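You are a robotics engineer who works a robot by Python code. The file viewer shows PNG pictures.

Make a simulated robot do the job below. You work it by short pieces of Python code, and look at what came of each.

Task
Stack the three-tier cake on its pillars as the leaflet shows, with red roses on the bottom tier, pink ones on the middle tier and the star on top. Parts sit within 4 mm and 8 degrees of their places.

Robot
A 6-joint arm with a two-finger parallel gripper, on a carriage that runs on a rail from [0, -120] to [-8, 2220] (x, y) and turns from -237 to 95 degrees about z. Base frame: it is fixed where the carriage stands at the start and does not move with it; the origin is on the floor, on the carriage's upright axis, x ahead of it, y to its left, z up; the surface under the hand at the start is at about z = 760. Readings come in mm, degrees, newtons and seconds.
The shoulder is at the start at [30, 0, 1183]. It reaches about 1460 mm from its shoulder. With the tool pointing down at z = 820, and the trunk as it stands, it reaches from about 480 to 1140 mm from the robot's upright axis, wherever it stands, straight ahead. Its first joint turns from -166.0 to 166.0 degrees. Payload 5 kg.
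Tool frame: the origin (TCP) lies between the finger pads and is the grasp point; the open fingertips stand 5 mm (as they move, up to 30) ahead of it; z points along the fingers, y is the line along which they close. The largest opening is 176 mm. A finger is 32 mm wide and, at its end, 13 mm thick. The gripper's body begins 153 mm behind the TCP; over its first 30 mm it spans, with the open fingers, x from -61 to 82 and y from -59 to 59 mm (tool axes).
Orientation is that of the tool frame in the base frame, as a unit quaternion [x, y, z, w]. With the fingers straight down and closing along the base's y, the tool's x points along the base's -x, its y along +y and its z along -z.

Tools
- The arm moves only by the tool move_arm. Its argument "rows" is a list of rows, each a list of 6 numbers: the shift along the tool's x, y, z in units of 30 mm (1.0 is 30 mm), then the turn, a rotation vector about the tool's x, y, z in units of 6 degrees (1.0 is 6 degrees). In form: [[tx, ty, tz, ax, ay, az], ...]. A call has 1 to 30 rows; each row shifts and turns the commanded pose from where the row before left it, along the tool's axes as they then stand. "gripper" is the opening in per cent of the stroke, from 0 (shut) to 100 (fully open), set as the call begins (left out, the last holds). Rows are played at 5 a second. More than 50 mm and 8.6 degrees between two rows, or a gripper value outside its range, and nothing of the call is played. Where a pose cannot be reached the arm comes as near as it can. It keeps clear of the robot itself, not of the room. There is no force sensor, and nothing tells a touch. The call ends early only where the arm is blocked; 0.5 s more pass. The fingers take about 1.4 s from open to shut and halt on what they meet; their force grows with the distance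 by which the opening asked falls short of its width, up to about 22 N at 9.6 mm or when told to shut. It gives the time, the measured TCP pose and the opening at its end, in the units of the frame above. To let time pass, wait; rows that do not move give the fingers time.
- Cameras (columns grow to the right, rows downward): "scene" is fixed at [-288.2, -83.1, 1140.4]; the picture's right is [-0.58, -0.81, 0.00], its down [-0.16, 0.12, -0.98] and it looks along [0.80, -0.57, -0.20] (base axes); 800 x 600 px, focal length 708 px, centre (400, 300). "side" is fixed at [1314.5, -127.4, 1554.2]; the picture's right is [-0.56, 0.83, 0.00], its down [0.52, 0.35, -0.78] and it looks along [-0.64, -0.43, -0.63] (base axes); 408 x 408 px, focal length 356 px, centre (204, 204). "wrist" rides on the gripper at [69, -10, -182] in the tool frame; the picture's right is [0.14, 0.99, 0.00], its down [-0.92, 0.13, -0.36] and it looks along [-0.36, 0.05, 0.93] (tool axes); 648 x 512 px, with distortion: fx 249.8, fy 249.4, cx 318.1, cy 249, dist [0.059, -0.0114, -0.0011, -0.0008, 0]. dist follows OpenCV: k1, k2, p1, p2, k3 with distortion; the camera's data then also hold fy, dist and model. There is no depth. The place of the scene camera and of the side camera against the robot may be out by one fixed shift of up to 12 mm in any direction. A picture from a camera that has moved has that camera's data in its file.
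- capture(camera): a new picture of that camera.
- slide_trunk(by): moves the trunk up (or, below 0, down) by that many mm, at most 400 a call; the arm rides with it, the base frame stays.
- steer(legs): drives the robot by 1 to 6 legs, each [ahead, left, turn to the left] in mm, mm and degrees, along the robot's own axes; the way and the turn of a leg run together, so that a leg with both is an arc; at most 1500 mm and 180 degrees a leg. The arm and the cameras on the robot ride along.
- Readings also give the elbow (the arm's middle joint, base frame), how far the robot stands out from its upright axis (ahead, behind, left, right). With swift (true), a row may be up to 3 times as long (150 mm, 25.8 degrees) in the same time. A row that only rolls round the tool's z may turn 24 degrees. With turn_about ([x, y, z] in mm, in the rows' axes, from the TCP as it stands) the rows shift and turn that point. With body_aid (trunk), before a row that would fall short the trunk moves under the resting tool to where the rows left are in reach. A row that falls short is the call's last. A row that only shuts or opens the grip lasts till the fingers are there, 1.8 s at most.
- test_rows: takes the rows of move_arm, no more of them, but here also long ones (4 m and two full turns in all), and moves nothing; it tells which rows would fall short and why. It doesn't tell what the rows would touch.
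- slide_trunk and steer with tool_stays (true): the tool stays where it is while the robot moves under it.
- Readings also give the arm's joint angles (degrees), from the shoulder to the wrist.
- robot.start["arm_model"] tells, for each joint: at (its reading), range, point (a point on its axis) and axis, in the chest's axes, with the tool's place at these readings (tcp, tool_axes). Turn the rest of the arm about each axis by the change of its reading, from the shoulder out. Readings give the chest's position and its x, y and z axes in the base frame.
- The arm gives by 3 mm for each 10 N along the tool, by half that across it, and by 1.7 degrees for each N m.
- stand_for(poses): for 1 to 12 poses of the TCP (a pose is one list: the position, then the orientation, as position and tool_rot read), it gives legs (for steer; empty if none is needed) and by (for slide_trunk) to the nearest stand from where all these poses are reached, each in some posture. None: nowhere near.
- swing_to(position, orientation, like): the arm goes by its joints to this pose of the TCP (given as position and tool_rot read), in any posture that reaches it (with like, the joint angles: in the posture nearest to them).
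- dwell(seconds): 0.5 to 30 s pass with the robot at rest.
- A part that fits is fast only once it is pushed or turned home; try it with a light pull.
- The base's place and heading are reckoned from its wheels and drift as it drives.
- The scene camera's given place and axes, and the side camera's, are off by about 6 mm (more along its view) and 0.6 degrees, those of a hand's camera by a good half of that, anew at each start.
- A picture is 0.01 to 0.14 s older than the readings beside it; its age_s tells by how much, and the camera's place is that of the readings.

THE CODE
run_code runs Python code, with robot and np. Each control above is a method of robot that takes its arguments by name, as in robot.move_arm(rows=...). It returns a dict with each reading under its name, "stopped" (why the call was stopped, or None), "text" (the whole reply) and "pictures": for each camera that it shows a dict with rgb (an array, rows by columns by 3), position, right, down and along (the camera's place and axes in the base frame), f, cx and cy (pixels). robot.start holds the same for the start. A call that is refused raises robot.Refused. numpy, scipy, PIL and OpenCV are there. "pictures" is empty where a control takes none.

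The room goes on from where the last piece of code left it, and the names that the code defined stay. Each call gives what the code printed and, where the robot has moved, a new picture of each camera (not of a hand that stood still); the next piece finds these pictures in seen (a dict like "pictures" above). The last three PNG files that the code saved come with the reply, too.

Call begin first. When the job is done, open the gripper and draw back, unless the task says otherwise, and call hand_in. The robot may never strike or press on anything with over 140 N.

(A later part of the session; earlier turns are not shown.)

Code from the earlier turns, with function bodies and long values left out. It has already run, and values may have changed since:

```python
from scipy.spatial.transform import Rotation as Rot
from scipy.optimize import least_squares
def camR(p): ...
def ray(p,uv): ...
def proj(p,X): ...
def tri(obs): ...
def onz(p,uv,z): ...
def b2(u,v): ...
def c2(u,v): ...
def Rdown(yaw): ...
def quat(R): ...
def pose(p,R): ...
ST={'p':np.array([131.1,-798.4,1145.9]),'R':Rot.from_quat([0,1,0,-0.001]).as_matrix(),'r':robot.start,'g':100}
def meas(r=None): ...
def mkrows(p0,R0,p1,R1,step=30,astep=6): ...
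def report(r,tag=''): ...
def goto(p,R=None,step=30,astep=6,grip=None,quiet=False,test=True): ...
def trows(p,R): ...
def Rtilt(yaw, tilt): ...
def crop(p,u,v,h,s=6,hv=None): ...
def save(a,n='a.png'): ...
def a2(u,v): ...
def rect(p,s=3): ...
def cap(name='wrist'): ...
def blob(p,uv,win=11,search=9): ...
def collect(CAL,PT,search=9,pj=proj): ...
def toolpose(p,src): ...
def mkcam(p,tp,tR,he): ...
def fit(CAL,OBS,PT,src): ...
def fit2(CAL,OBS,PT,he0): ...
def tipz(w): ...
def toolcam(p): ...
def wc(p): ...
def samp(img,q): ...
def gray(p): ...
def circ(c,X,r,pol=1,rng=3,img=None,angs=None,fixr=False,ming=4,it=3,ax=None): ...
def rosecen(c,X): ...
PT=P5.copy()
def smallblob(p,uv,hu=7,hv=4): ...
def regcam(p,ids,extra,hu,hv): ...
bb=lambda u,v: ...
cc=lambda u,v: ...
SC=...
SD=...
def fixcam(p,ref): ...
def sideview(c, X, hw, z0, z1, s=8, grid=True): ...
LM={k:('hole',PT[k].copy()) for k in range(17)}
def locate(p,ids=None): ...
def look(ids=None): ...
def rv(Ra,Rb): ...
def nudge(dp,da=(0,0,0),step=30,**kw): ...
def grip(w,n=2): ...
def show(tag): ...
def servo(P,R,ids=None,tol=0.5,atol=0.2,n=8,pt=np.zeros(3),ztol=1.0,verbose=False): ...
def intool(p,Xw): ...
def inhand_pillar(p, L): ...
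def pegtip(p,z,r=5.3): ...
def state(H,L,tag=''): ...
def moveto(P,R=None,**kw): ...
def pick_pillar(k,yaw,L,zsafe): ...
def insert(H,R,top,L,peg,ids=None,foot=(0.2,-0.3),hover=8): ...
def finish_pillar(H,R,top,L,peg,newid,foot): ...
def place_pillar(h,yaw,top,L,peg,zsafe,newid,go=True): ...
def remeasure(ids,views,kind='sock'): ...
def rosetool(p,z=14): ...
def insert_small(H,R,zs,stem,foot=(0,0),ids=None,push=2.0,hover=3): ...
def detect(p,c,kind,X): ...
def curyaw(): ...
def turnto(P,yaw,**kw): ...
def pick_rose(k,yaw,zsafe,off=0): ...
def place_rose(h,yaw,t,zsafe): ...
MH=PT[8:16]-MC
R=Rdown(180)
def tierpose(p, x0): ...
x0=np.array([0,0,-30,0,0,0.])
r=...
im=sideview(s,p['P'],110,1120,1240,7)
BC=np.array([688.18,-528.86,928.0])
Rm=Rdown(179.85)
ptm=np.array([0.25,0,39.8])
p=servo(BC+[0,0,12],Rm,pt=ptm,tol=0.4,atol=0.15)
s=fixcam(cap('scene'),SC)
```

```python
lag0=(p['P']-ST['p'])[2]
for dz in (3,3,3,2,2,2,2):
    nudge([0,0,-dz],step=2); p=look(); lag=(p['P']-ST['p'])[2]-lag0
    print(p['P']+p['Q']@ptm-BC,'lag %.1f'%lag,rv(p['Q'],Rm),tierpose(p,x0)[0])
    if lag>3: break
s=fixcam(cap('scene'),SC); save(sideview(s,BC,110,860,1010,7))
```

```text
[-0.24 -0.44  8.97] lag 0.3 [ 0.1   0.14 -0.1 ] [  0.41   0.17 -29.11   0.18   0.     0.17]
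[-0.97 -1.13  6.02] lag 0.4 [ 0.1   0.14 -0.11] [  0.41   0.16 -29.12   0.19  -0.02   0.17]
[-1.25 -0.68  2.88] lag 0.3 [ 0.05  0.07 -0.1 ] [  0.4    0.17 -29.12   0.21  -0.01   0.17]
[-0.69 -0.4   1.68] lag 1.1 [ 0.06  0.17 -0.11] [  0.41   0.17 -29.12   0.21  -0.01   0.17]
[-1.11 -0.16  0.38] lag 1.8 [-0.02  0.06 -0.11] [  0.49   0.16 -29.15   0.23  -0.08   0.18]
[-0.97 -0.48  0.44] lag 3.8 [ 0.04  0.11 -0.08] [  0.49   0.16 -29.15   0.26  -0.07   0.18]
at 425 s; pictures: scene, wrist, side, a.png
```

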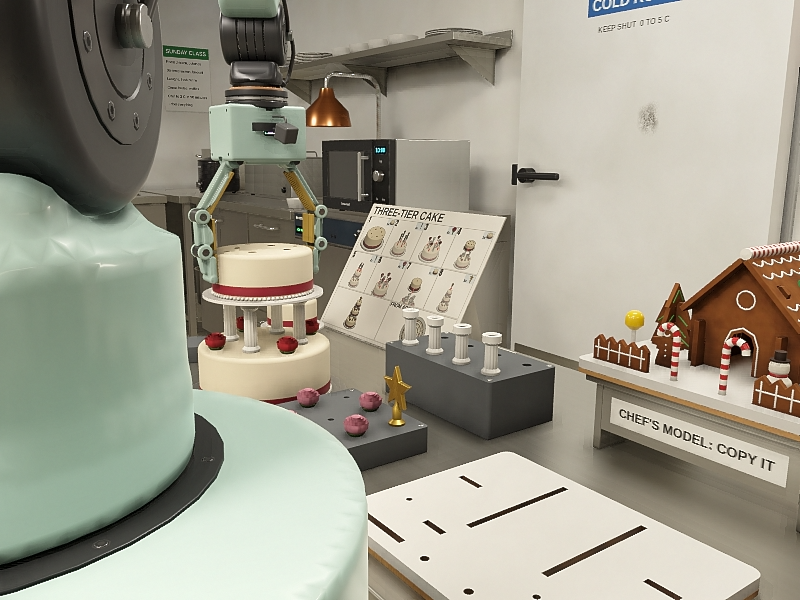

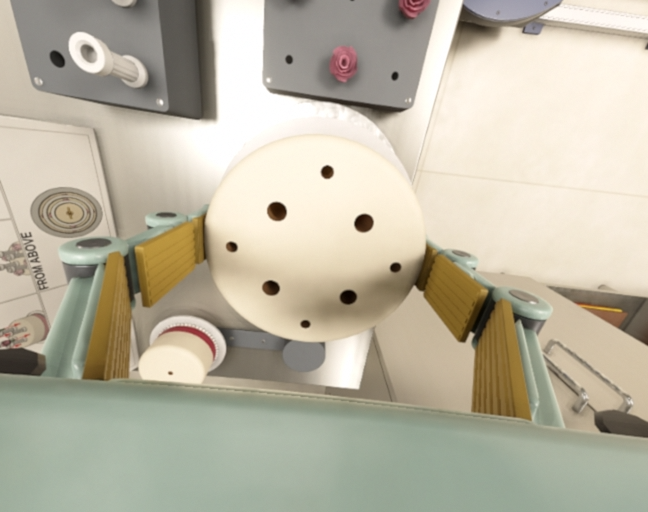

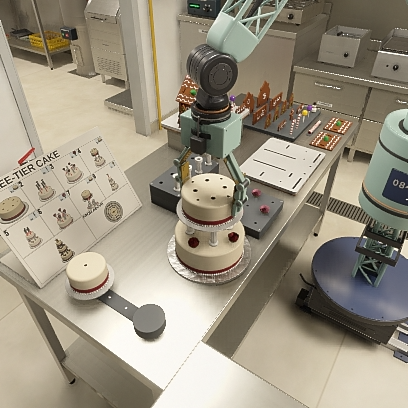

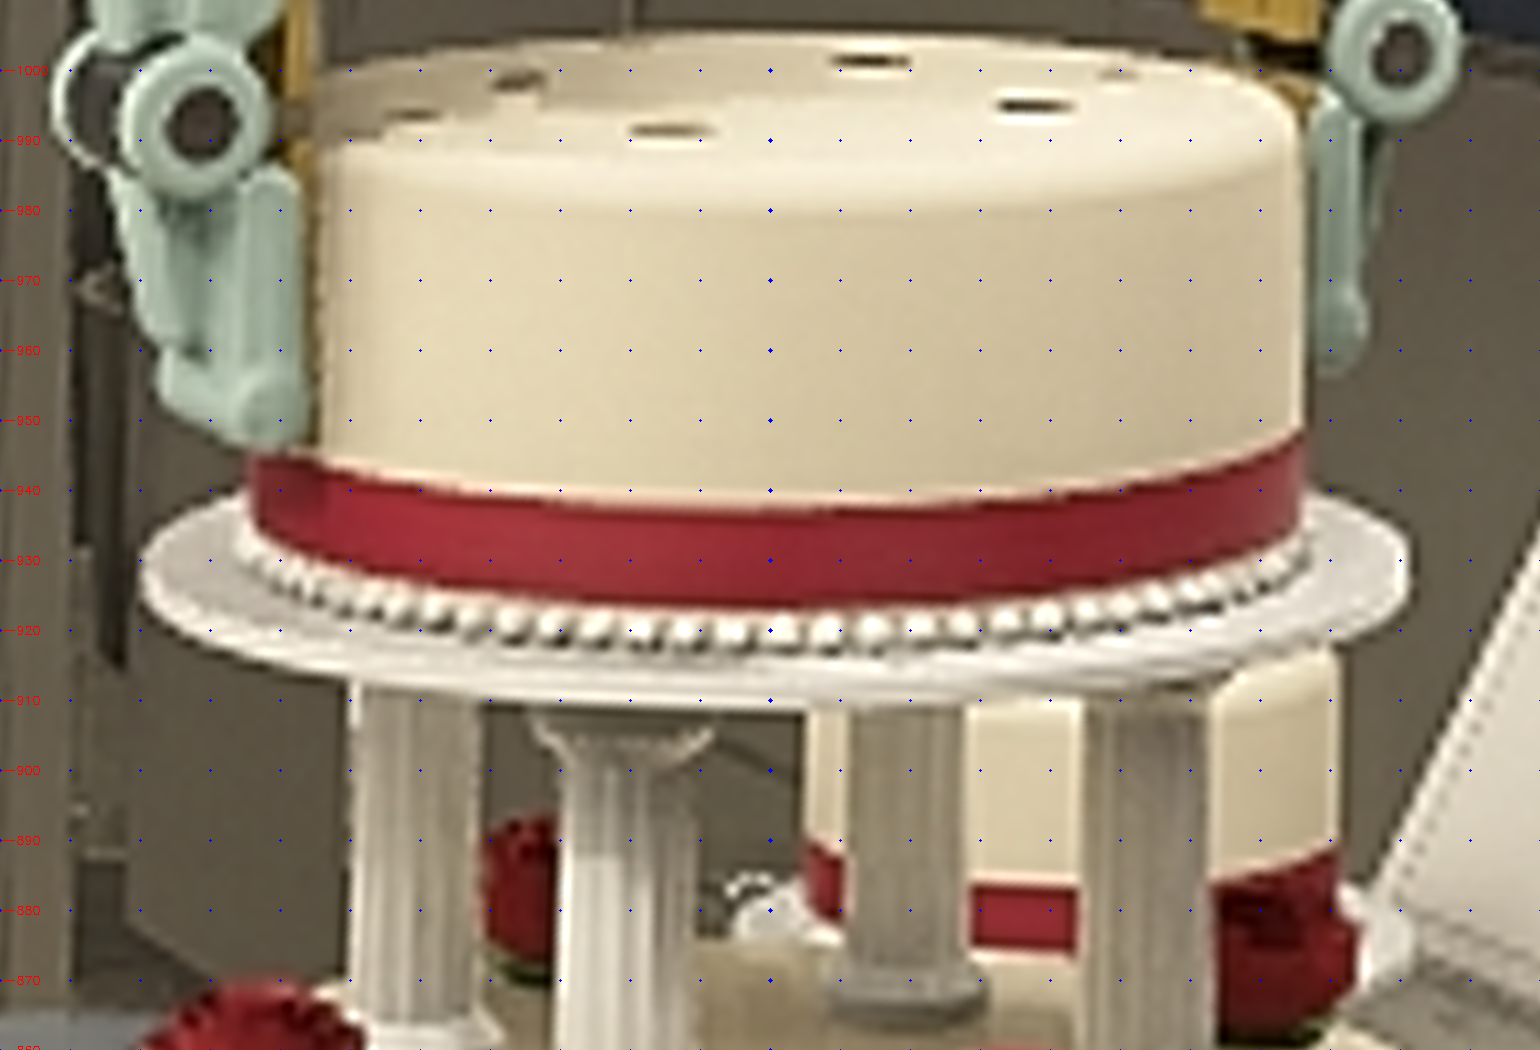

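```python
nudge([0.7,0.4,3.5],step=2); nudge([0,0,-1.5],step=2); p=look(); print(p['P']+p['Q']@ptm-BC)
grip(156); grip(176); nudge([0,0,70],step=12)
for k in (40,41,42,43): LM.pop(k)
M2=np.array([688,-529,997.2])
p=look(); print(p['info'])
for k in range(8): LM[70+k]=('hole',M2+MH*[1,1,0])
trust=[k for k in LM if k<70]
V=[]
for P,yaw in (([688,-529,1060],180),([660,-540,1040],135),([688,-560,1060],90),([640,-529,1060],20),([688,-500,1080],250)):
    turnto(P,yaw); V.append(look(trust)); print(V[-1]['info'])
remeasure(range(70,78),V,'hole')
print(np.mean([LM[k][1] for k in range(70,78)],axis=0))
```

```text
[-0.68  0.73  0.48]
grip 155.3 [687.8, -528.0, 967.1] None
grip 176.1 [687.8, -528.0, 967.1] None
lm [24, 58, 63, 52, 54] rms 0.14 dx [-0.52  0.1   0.61]
lm [24, 30, 32, 58, 62, 63, 52, 54] rms 0.14 dx [-0.2  -0.14  0.38]
lm [21, 22, 23, 26, 28, 58, 60, 52, 54] rms 0.12 dx [ 0.06 -0.12  0.1 ]
lm [23, 24, 26, 58, 60, 61, 63, 52, 54, 50] rms 0.07 dx [ 0.04 -0.13  0.98]
lm [16, 22, 23, 24, 32, 61, 63] rms 0.13 dx [ 0.4  -0.15 -0.48]
lm [16, 28, 32, 58, 54] rms 0.06 dx [0.74 0.5  0.4 ]
Traceback (most recent call last):
  File "code44", line 12, in <module>
    remeasure(range(70,78),V,'hole')
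    ~~~~~~~~~^^^^^^^^^^^^^^^^^^^^^^^
  File "code32", line 6, in remeasure
    d=detect(p,p['cam'],kind,LM[k][1])
  File "code36", line 11, in detect
    return _detect(p,c,kind,X)
  File "code20", line 7, in detect
    if not(12<q[0]<636 and 12<q[1]<385) or (np.array(X)-c['position'])@c['along']<50: return None
           ^^^^^^^^^^^
ValueError: The truth value of an array with more than one element is ambiguous. Use a.any() or a.all()
at 443 s; pictures: scene, wrist, side
```

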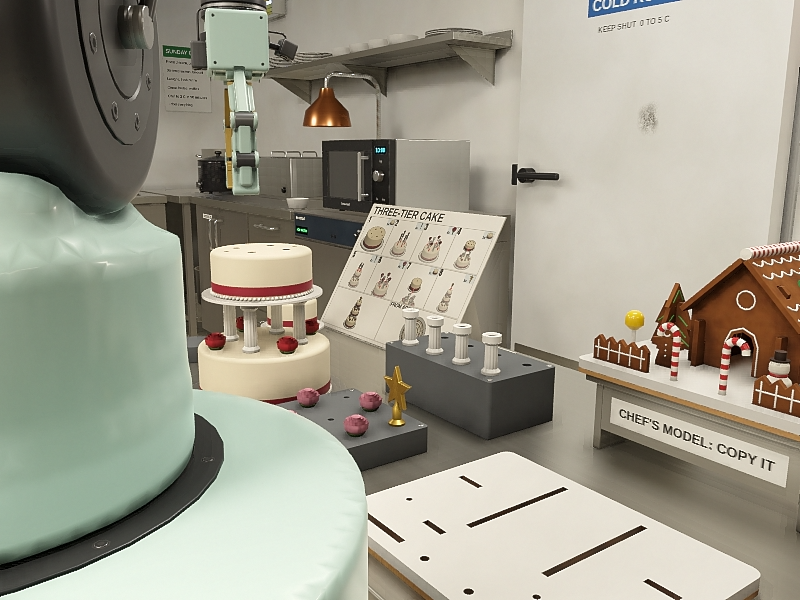

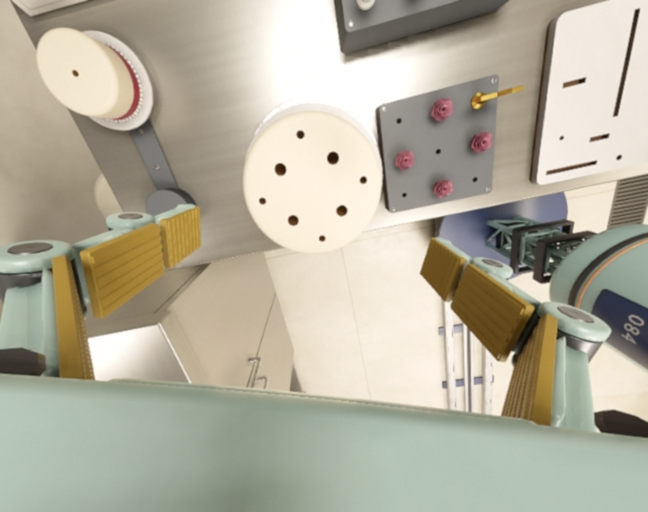

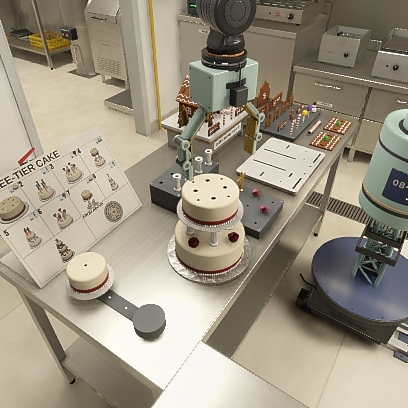

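```python
for k in range(8): LM[70+k]=('hole',M2+MH[k]*[1,1,0])
remeasure(range(70,78),V,'hole')
M2=np.mean([LM[k][1] for k in range(70,78)],axis=0); print(M2)
for yaw in (0,90,180,270):
    for z in (1130,1240):
        print(yaw,z,robot.stand_for(poses=[pose([715,-500,z],Rdown(yaw)),pose([660,-556,z],Rdown(yaw)),pose([392,-728,z],Rdown(yaw)),pose([392,-728,900],Rdown(yaw))])['text'].replace('\n',' '))
```

```text
70 5 [ 660.14 -500.9   998.  ] shift [-0.37  0.58  0.8 ] res 0.2
71 5 [ 715.15 -501.18  998.41] shift [-0.35  0.18  1.21] res 0.3
72 5 [ 714.85 -556.16  998.11] shift [-0.7   0.31  0.91] res 0.3
73 5 [ 659.89 -555.93  997.52] shift [-0.66  0.73  0.32] res 0.3
74 5 [ 687.78 -473.75  998.33] shift [-0.15  0.23  1.13] res 0.2
75 5 [ 742.2  -528.75  998.53] shift [-0.66  0.09  1.33] res 0.3
76 5 [ 687.26 -583.35  998.04] shift [-0.89  0.66  0.84] res 0.3
77 5 [ 632.67 -528.25  997.8 ] shift [-0.28  0.95  0.6 ] res 0.2
[ 687.49 -528.53  998.09]
0 1130 legs: [] by: 0.0
0 1240 legs: [] by: 0.0
90 1130 legs: [] by: 0.0
90 1240 legs: [] by: 0.0
180 1130 legs: [] by: 0.0
180 1240 legs: [] by: 0.0
270 1130 legs: [] by: 0.0
270 1240 legs: [] by: 0.0
at 443 s; pictures: scene, wrist, side
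```

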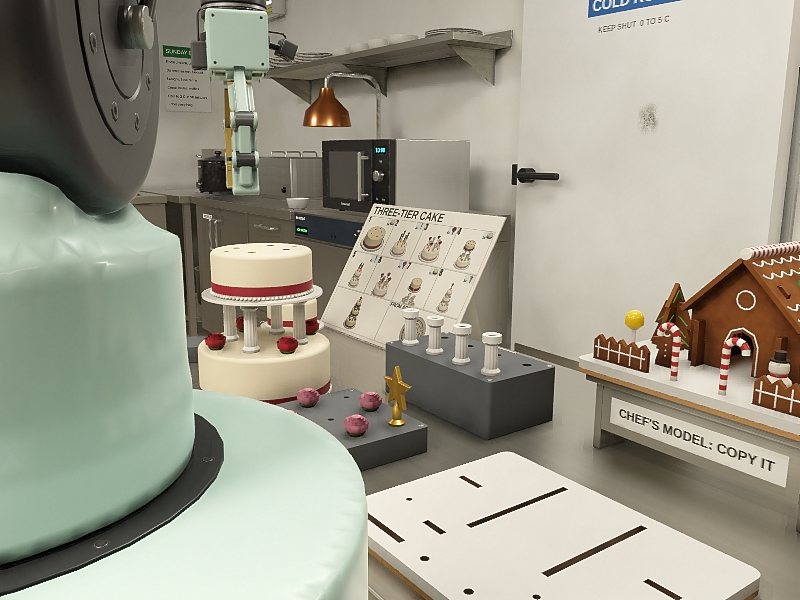

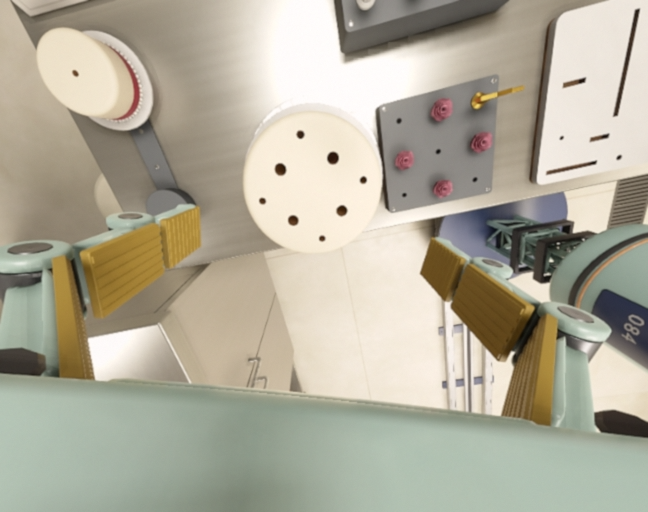

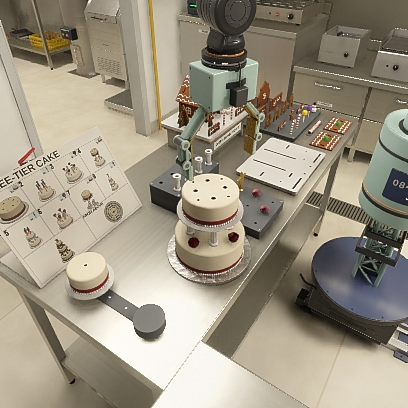

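```python
for k in range(8): LM[70+k]=('hole',LM[70+k][1]*[1,1,0]+[0,0,LM[70+k][1][2]*0.5+997.5*0.5])
def pick_pillar(k,yaw,L,zsafe):
    X=LM[k][1].copy(); R=Rdown(yaw); ST['R0']=R
    moveto([ST['p'][0],ST['p'][1],max(zsafe,ST['p'][2])]); turnto([X[0],X[1],zsafe],yaw,grip=42/1.76)
    moveto([X[0],X[1],X[2]+50],step=25); servo(X+[0,0,48],R,tol=1.0,atol=0.3)
    nudge([0,0,-41.4],step=14); p=servo(X+[0,0,6.6],R,tol=0.4,ztol=0.7,atol=0.25,n=12)
    print('before',inhand_pillar(p,L)[1]); g=X[2]+1.8
    grip(30); r=grip(12); assert 24<r['grip_width']<28
    del LM[k]; p=look(); top=p['P'][2]-g
    nudge([0,0,30],step=6); nudge([0,0,55],step=10); p=look()
    f=inhand_pillar(p,L)[1]; print('held: top at',top,'foot',f,'w',p['grip']); return top,p
top,p=pick_pillar(24,250,55,1110)
nudge([0,0,100],step=20); p=look(); print(p['P'])
s=fixcam(cap('scene'),SC); save(sideview(s,p['P'],45,940,1130,6))
```

```text
servo 1 e [ 0.09 -0.48 -0.86] a [-0.04 -0.12 -0.33] lm [21, 22, 23, 24, 60, 61, 62, 63, 50] rms 0.15 dx [-0.33 -0.45  0.23]
  servo 2 e [ 0.04  0.17 -0.27] a [-0.03 -0.06  0.21] lm [21, 22, 23, 24, 32, 60, 61, 62, 63, 52, 50] rms 0.26 dx [-0.09  0.26  0.15]
before (array([-0.1 , -0.36, 56.9 ]), 13, np.float64(0.010018293663687672), np.float64(1.0))
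grip 30.0 [577.6, -727.5, 903.0] None
grip 25.7 [577.6, -727.5, 902.9] None
held: top at 5.174648470422426 foot (array([ 0.63, -0.28, 56.9 ]), 13, np.float64(0.10027153252385723), np.float64(1.0)) w 25.7
[ 577.09 -726.94 1088.46]
at 457 s; pictures: scene, wrist, side, a.png
```

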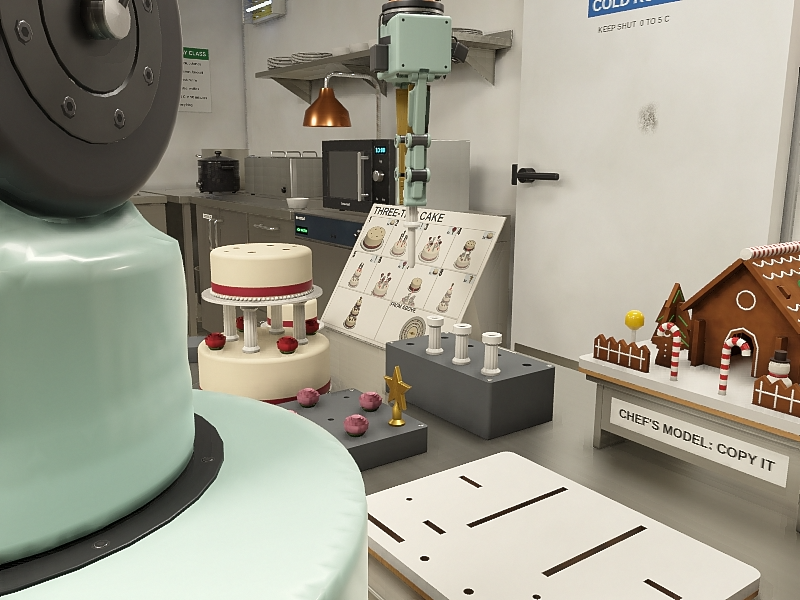

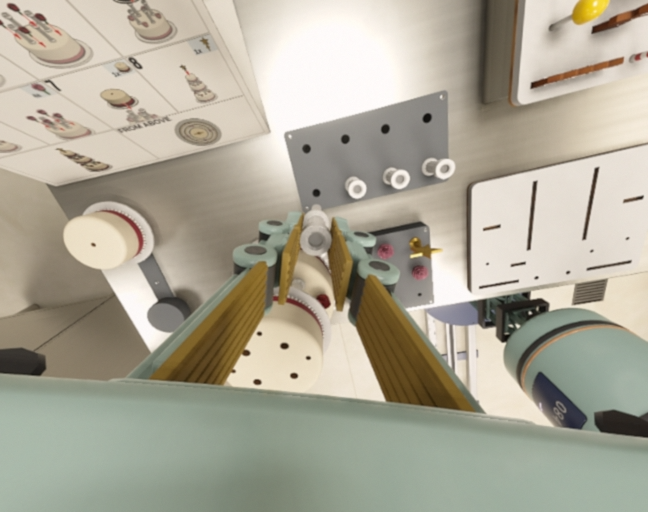

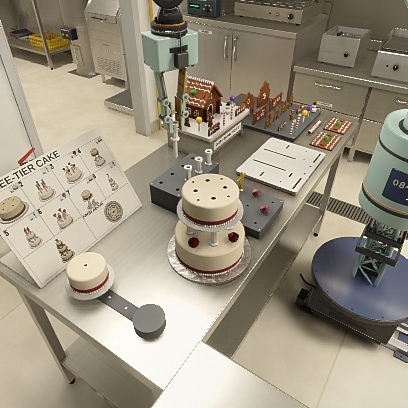

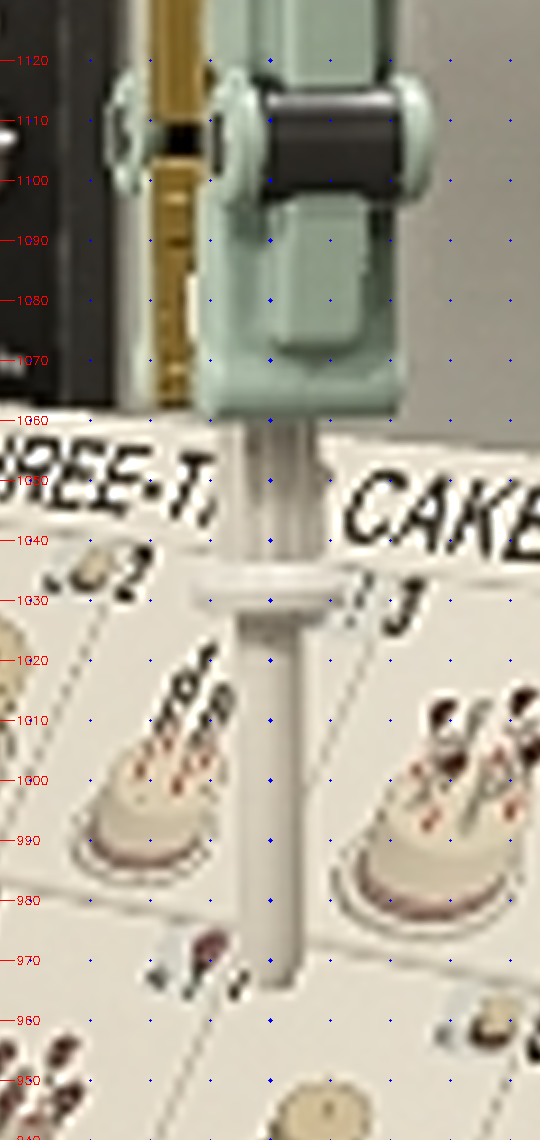

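```python
LM[67]=('rhole',PT[24]*[1,1,0]+[0,0,843])
def place_pillar(h,yaw,top,L,peg,zsafe,newid,go=True):
    H=LM[h][1].copy(); R=Rdown(yaw); del LM[h]
    moveto([ST['p'][0],ST['p'][1],zsafe],step=20); turnto([H[0],H[1],zsafe],yaw,step=25)
    moveto([H[0],H[1],H[2]+top+L+peg+14],step=20)
    p=servo(H+[0,0,10],R,pt=np.array([0,0,top+L+peg]),tol=0.6,atol=0.25)
    f=pegtip(p,top+L+peg-2.4); print('tip',f)
    assert f is not None and np.hypot(*f[0][:2])<1.5 and f[2]<0.2
    if go: finish_pillar(H,R,top,L,peg,newid,f[0][:2]+[0.1,0])
def finish_pillar(H,R,top,L,peg,newid,foot):
    p,lag=insert(H,R,top,L,peg,foot=foot)
    assert abs(p['P'][2]-H[2]-top-L)<1.2 and lag>0.6
    nudge([0,0,lag-0.5]); grip(38); nudge([0,0,55],step=12)
    LM[newid]=('sock',H+[0,0,L-1.8])
place_pillar(70,280,top,55,63,1200,80)
```

```text
servo 2 e [-0.01 -0.09 -0.37] a [ 0.12  0.02 -0.18] lm [21, 22, 23, 32, 60, 61, 62, 71, 72, 73, 75, 76, 77, 67] rms 0.12 dx [-0.04 -0.26 -0.29]
tip (array([  0.64,  -0.33, 120.77]), 5.3, np.float64(0.10664997104094276), np.float64(1.0))
  servo 2 e [0.1  0.07 0.07] a [ 0.13  0.08 -0.15] lm [21, 22, 23, 60, 61, 62, 71, 72, 73, 75, 76, 77, 67] rms 0.08 dx [ 0.6   0.12 -0.04]
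   P-H [ -0.61   0.81 119.96] lag -0.2
   P-H [ -0.83   0.88 111.24] lag 0.1
   P-H [ 0.15  1.01 92.69] lag -0.5
   P-H [-0.53  1.27 72.87] lag -0.3
   P-H [-0.78 -0.04 63.8 ] lag -0.4
   seat P-H [-0.89  0.85 59.55] expected 60.2 lag 1.9 w 25.7
grip 37.9 [658.8, -500.8, 1057.5] None
at 473 s; pictures: scene, wrist, side
```

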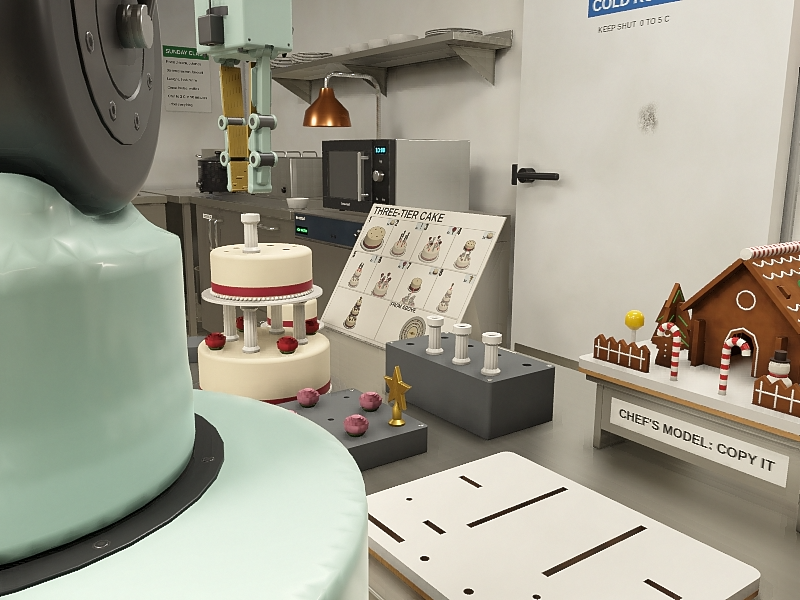

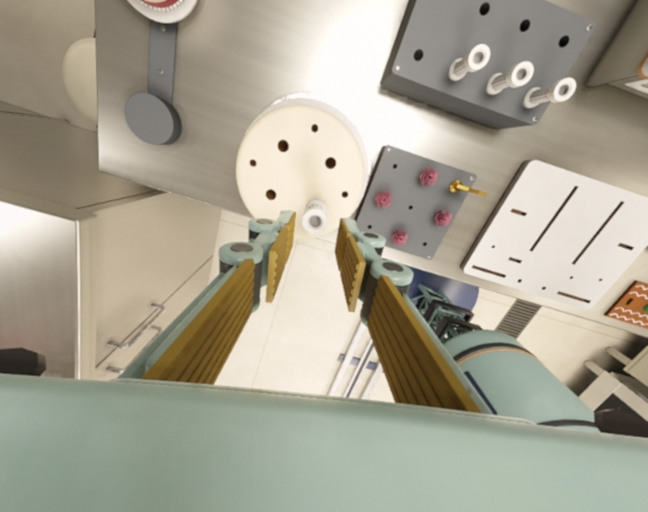

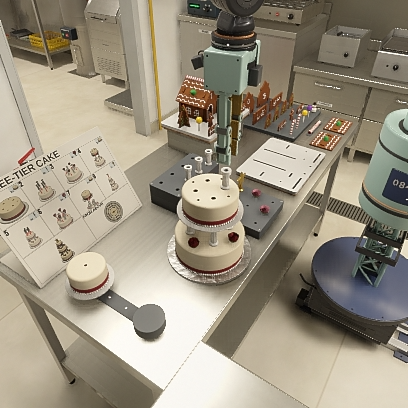

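```python
top,p=pick_pillar(23,250,55,1120); LM[66]=('rhole',PT[23]*[1,1,0]+[0,0,843])
place_pillar(71,225,top,55,63,1200,81)
top,p=pick_pillar(22,250,55,1120); LM[65]=('rhole',PT[22]*[1,1,0]+[0,0,843])
place_pillar(72,135,top,55,63,1200,82)
```

```text
servo 2 e [-0.19  0.65 -0.59] a [0.01 0.11 0.11] lm [21, 22, 23, 30, 58, 60, 61, 62, 63] rms 0.21 dx [-0.64 -0.33 -0.27]
  servo 7 e [-0.31 -0.23  0.54] a [-0.02  0.08  0.06] lm [21, 22, 23, 30, 58, 60, 61, 62, 63, 52] rms 0.32 dx [ 0.63  0.22 -0.32]
before (array([ 0.26,  0.13, 56.9 ]), 13, np.float64(0.013039725487210774), np.float64(1.0))
grip 30.2 [515.7, -727.9, 903.4] None
grip 25.6 [515.7, -728.0, 903.4] None
held: top at 4.274079883902573 foot (array([ 0.72, -0.09, 56.9 ]), 13, np.float64(0.08426679296749384), np.float64(1.0)) w 25.6
  servo 3 e [-0.04 -0.26 -0.26] a [-0.08  0.08  0.19] lm [16, 26, 28, 58, 52, 54, 50, 72, 73, 74, 75, 76, 77, 80] rms 0.14 dx [-0.22 -0.15 -0.1 ]
tip (array([  0.64,  -0.01, 119.87]), 5.3, np.float64(0.11248493796692971), np.float64(0.9743589743589743))
  servo 6 e [ 0.   -0.01  0.44] a [-0.1   0.07  0.17] lm [16, 30, 58, 54, 50, 72, 73, 74, 75, 76, 77, 80] rms 0.15 dx [ 0.63  0.17 -0.2 ]
   P-H [  0.17   0.56 119.24] lag -0.0
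   P-H [  0.12   0.5  110.28] lag 0.0
   P-H [-0.26  0.91 92.78] lag 0.5
   P-H [ 1.    0.13 72.13] lag -0.1
   P-H [ 1.13  0.86 63.57] lag 0.3
   seat P-H [ 0.55  1.04 57.75] expected 59.3 lag 1.0 w 25.6
Traceback (most recent call last):
  File "code48", line 3, in <module>
    place_pillar(71,225,top,55,63,1200,81)
    ~~~~~~~~~~~~^^^^^^^^^^^^^^^^^^^^^^^^^^
  File "code47", line 10, in place_pillar
    if go: finish_pillar(H,R,top,L,peg,newid,f[0][:2]+[0.1,0])
           ~~~~~~~~~~~~~^^^^^^^^^^^^^^^^^^^^^^^^^^^^^^^^^^^^^^
  File "code47", line 13, in finish_pillar
    assert abs(p['P'][2]-H[2]-top-L)<1.2 and lag>0.6
           ^^^^^^^^^^^^^^^^^^^^^^^^^^^^^^^^^^^^^^^^^
AssertionError
at 505 s; pictures: scene, wrist, side
```

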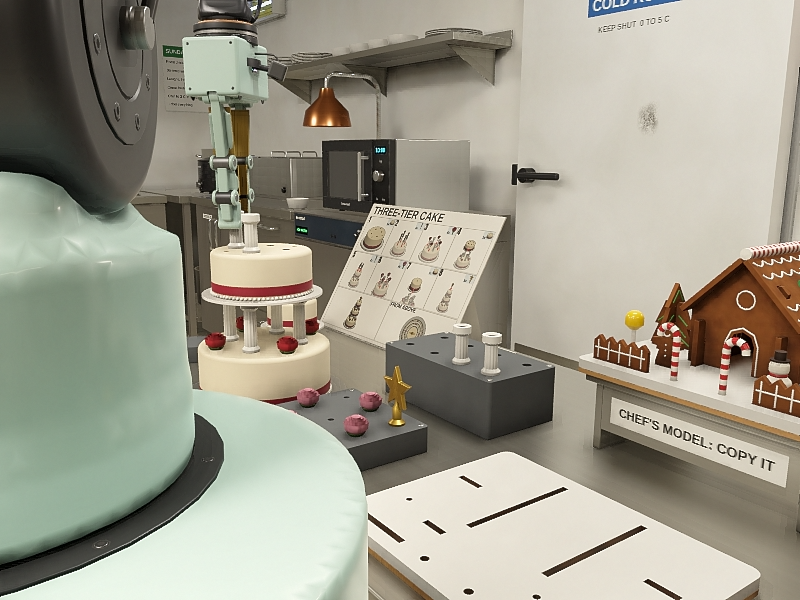

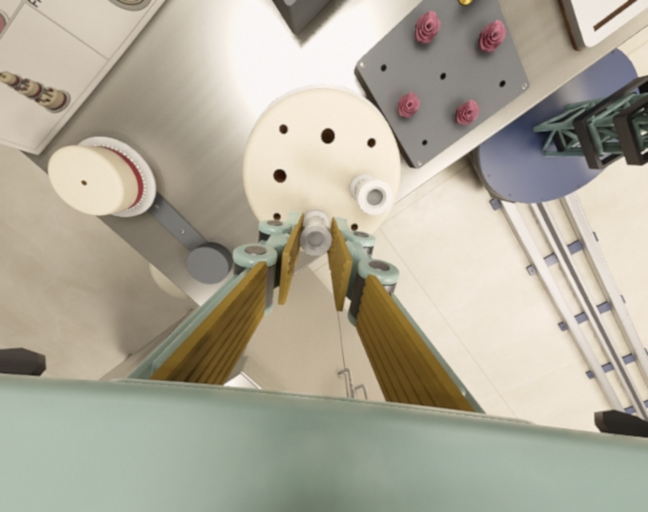

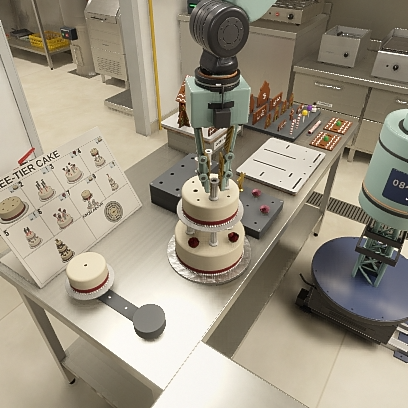

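```python
H=M2+MH[1]*[1,1,0]
clean=[16,72,73,76,77,50,52,54,58]
for dz in (0,-1.5,3,-1.5):
    if dz: nudge([0,0,dz],step=2)
    p=look(clean); print(dz,p['P']-H,'lag',(p['P']-ST['p'])[2],'read z',toolpose(p,'avg')[0][2],p['info'])
s=fixcam(cap('scene'),SC); save(sideview(s,BC,110,900,1080,7))
```

```text
0 [ 0.69  0.76 57.7 ] lag 7.783867474625367 read z 1055.4192505541694 lm [16, 58, 52, 54, 50, 72, 73, 76, 77] rms 0.06 dx [-0.3  -0.27  0.37]
-1.5 [ 0.66  0.72 57.68] lag 9.268915010765795 read z 1055.391134876747 lm [16, 58, 52, 54, 50, 72, 73, 76, 77] rms 0.06 dx [-0.34 -0.28  0.38]
3 [ 0.4   0.45 58.66] lag 7.247903131096336 read z 1056.8972627380822 lm [16, 58, 52, 54, 50, 72, 73, 76, 77] rms 0.05 dx [ 0.8   0.   -0.14]
-1.5 [ 0.49  0.49 57.71] lag 7.797252293140218 read z 1055.0260227829867 lm [16, 58, 52, 54, 50, 72, 73, 76, 77] rms 0.06 dx [0.66 0.03 0.78]
at 506 s; pictures: scene, wrist, side, a.png
```

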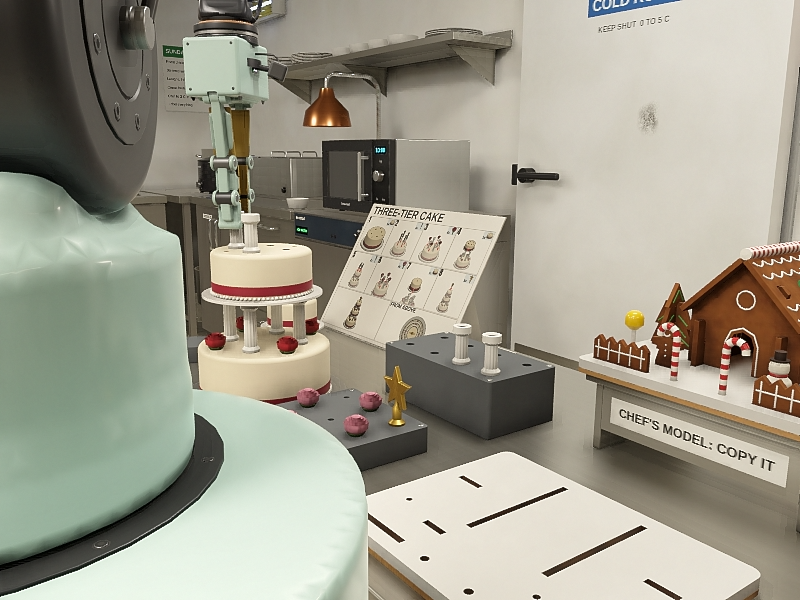

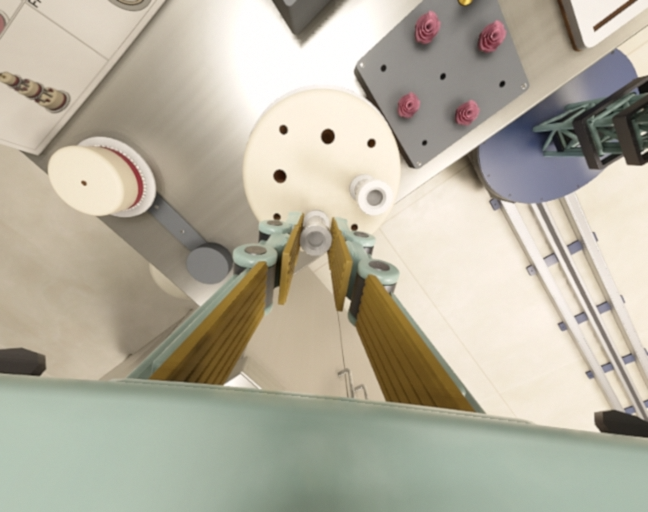

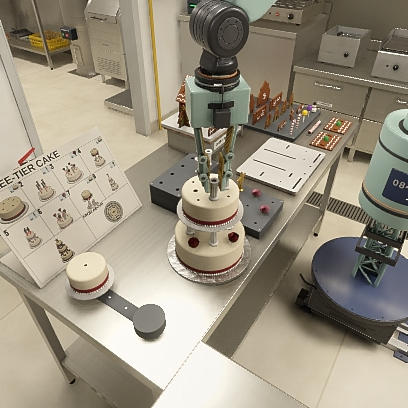

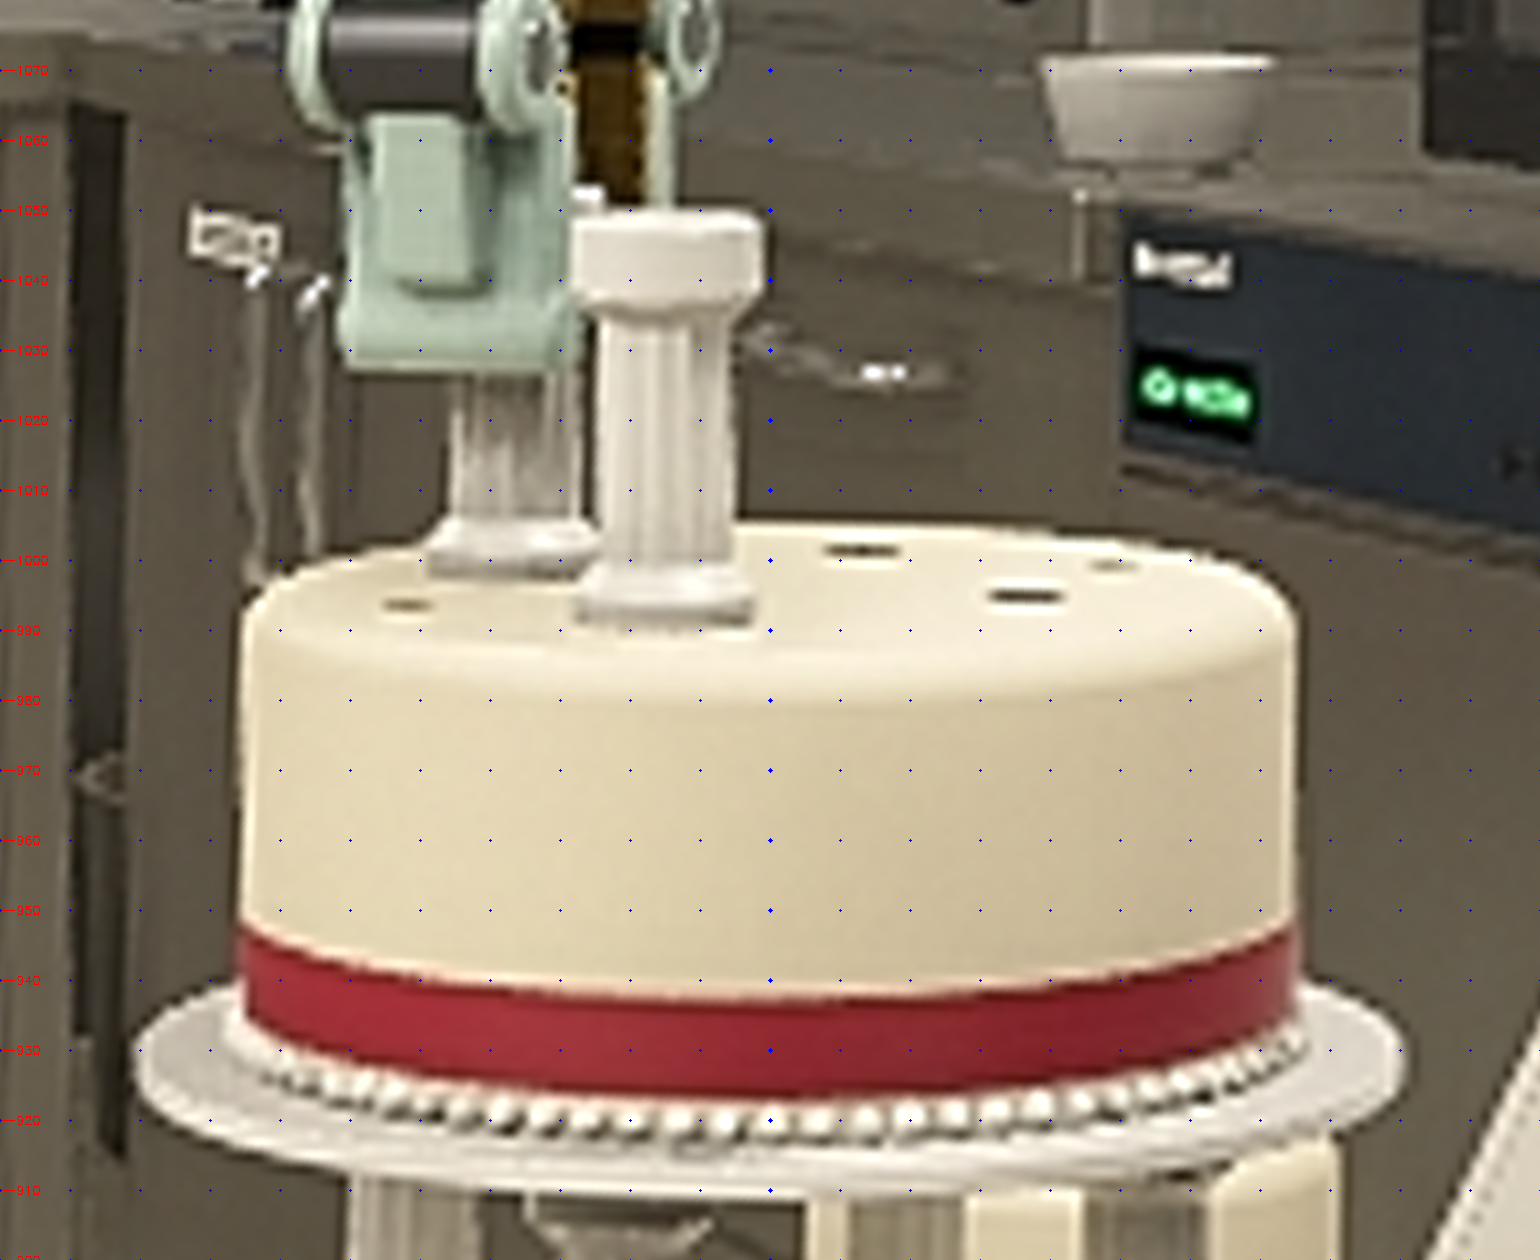

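```python
nudge([0,0,0.7]); grip(38); nudge([0,0,55],step=12)
LM[81]=('sock',H*[1,1,0]+[0,0,997.4+53.2])
for k in range(72,78): LM[k]=('hole',LM[k][1]*[1,1,0]+[0,0,997.5])
def finish_pillar(H,R,top,L,peg,newid,foot):
    p,lag=insert(H,R,top,L,peg,foot=foot)
    if lag<1.2:
        z=p['P'][2]; l0=(p['P']-ST['p'])[2]; nudge([0,0,-1.5]); p=look(); lag+=(p['P']-ST['p'])[2]-l0; print('   more',p['P'][2]-z,lag)
    assert abs(p['P'][2]-H[2]-top-L)<2 and lag>1
    nudge([0,0,lag-0.5]); grip(38); nudge([0,0,55],step=12)
    LM[newid]=('sock',H+[0,0,L-1.8])
top,p=pick_pillar(22,250,55,1120); LM[65]=('rhole',PT[22]*[1,1,0]+[0,0,843])
place_pillar(72,135,top,55,63,1200,82)
top,p=pick_pillar(21,265,55,1120); LM[64]=('rhole',PT[21]*[1,1,0]+[0,0,843])
place_pillar(73,45,top,55,63,1200,83)
```

```text
grip 37.8 [714.5, -501.0, 1055.2] None
  servo 3 e [-0.06 -0.11  0.35] a [-0.02 -0.08  0.04] lm [21, 22, 30, 32, 58, 60, 61, 62, 63, 54, 67] rms 0.30 dx [-0.08 -0.37  0.72]
  servo 12 e [ 1.03 -0.13  0.28] a [ 0.05 -0.01 -0.35] lm [21, 22, 30, 32, 58, 60, 61, 62, 63, 54, 67] rms 0.29 dx [-0.05 -0.49 -0.3 ]
before (array([-0.23, -1.1 , 56.9 ]), 13, np.float64(0.07918438955327467), np.float64(1.0))
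grip 29.6 [452.8, -727.3, 902.8] None
grip 25.5 [452.8, -727.3, 902.8] None
held: top at 4.598194642646831 foot (array([ 0.47, -0.43, 56.9 ]), 13, np.float64(0.10762850603044605), np.float64(1.0)) w 25.5
  servo 4 e [-0.26  0.02  0.2 ] a [0.04 0.05 0.01] lm [21, 30, 58, 60, 61, 62, 63, 52, 54, 73, 74, 76, 77, 67, 80, 66, 81, 65] rms 0.11 dx [ 1.04 -0.67 -0.37]
tip (array([  0.34,  -0.52, 120.2 ]), 5.3, np.float64(0.11659913257976218), np.float64(1.0))
  servo 2 e [ 0.35  0.07 -0.71] a [0.02 0.05 0.03] lm [21, 30, 58, 60, 61, 62, 63, 52, 54, 73, 74, 76, 77, 67, 80, 66, 81, 65] rms 0.12 dx [ 0.09 -0.87  0.07]
   P-H [  0.18  -1.31 119.01] lag -0.6
   P-H [  0.26   0.3  110.27] lag -0.3
   P-H [ 0.15 -0.2  92.33] lag -0.3
   P-H [-0.15 -0.12 71.71] lag -0.9
   P-H [ 0.66 -0.63 63.33] lag -0.3
   seat P-H [ 0.75 -0.47 58.41] expected 59.6 lag 1.3 w 25.5
grip 37.7 [714.7, -556.6, 1054.6] None
  servo 3 e [-0.26 -0.67 -0.45] a [-0.23 -0.19  0.02] lm [21, 28, 60, 61, 62, 63, 54, 50, 67, 66, 65] rms 0.22 dx [-0.25  0.28  0.19]
  servo 2 e [-0.22  0.25 -0.4 ] a [0.08 0.17 0.06] lm [21, 32, 60, 61, 62, 63, 54, 50, 67, 66] rms 0.21 dx [-0.12 -0.63  0.26]
before (array([-0.13,  0.67, 56.9 ]), 13, np.float64(0.01273497168766724), np.float64(1.0))
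grip 30.2 [391.2, -726.7, 902.6] None
grip 25.1 [391.2, -726.7, 902.5] None
held: top at 5.111510190419153 foot (array([ 0.64, -0.02, 56.9 ]), 13, np.float64(0.09806610724572096), np.float64(1.0)) w 25.1
  servo 3 e [-0.44  0.11 -0.52] a [ 0.03  0.03 -0.01] lm [16, 28, 74, 76, 77, 80, 81, 82] rms 0.13 dx [-0.26  0.5  -0.66]
tip (array([  2.62,  -0.06, 120.71]), 5.3, np.float64(0.18794709431101442), np.float64(1.0))
Traceback (most recent call last):
  File "code50", line 15, in <module>
    place_pillar(73,45,top,55,63,1200,83)
    ~~~~~~~~~~~~^^^^^^^^^^^^^^^^^^^^^^^^^
  File "code47", line 9, in place_pillar
    assert f is not None and np.hypot(*f[0][:2])<1.5 and f[2]<0.2
           ^^^^^^^^^^^^^^^^^^^^^^^^^^^^^^^^^^^^^^^^^^^^^^^^^^^^^^
AssertionError
at 574 s; pictures: scene, wrist, side
```

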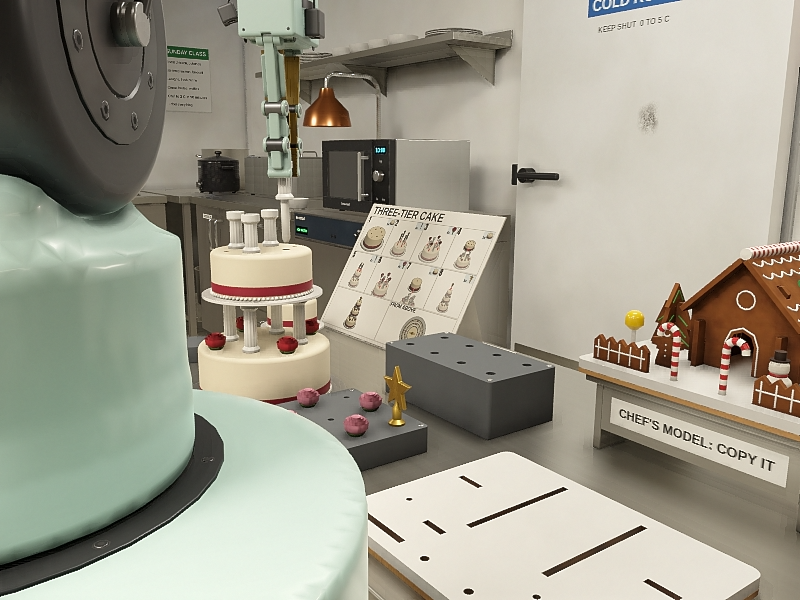

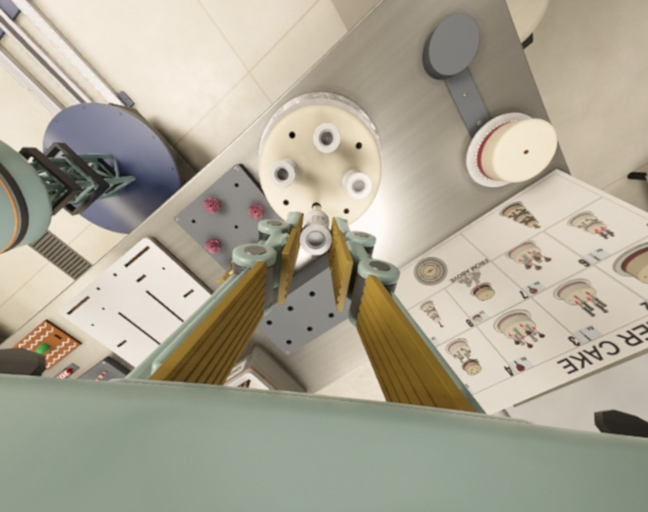

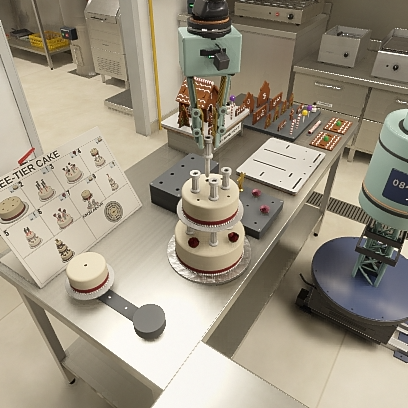

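```python
H=np.array([659.89,-555.93,997.5]); p=look()
f=circ(toolcam(p),[0,0,top+118-2.4],5.3,-1,2.2,angs=np.arange(-70,71,5),fixr=True,ming=1.5); print(f)
s=fixcam(cap('scene'),SC); d=fixcam(cap('side'),SD); save(np.hstack([sideview(s,H,35,985,1114,7)[:900],sideview(d,H,35,985,1114,7)[:900],crop(p,320,215,35,12,37.5)]),'b.png')
```

```text
(array([ -0.34,  -0.07, 120.71]), 5.3, np.float64(0.10415974038407683), np.float64(0.9310344827586207))
at 574 s; pictures: b.png
```

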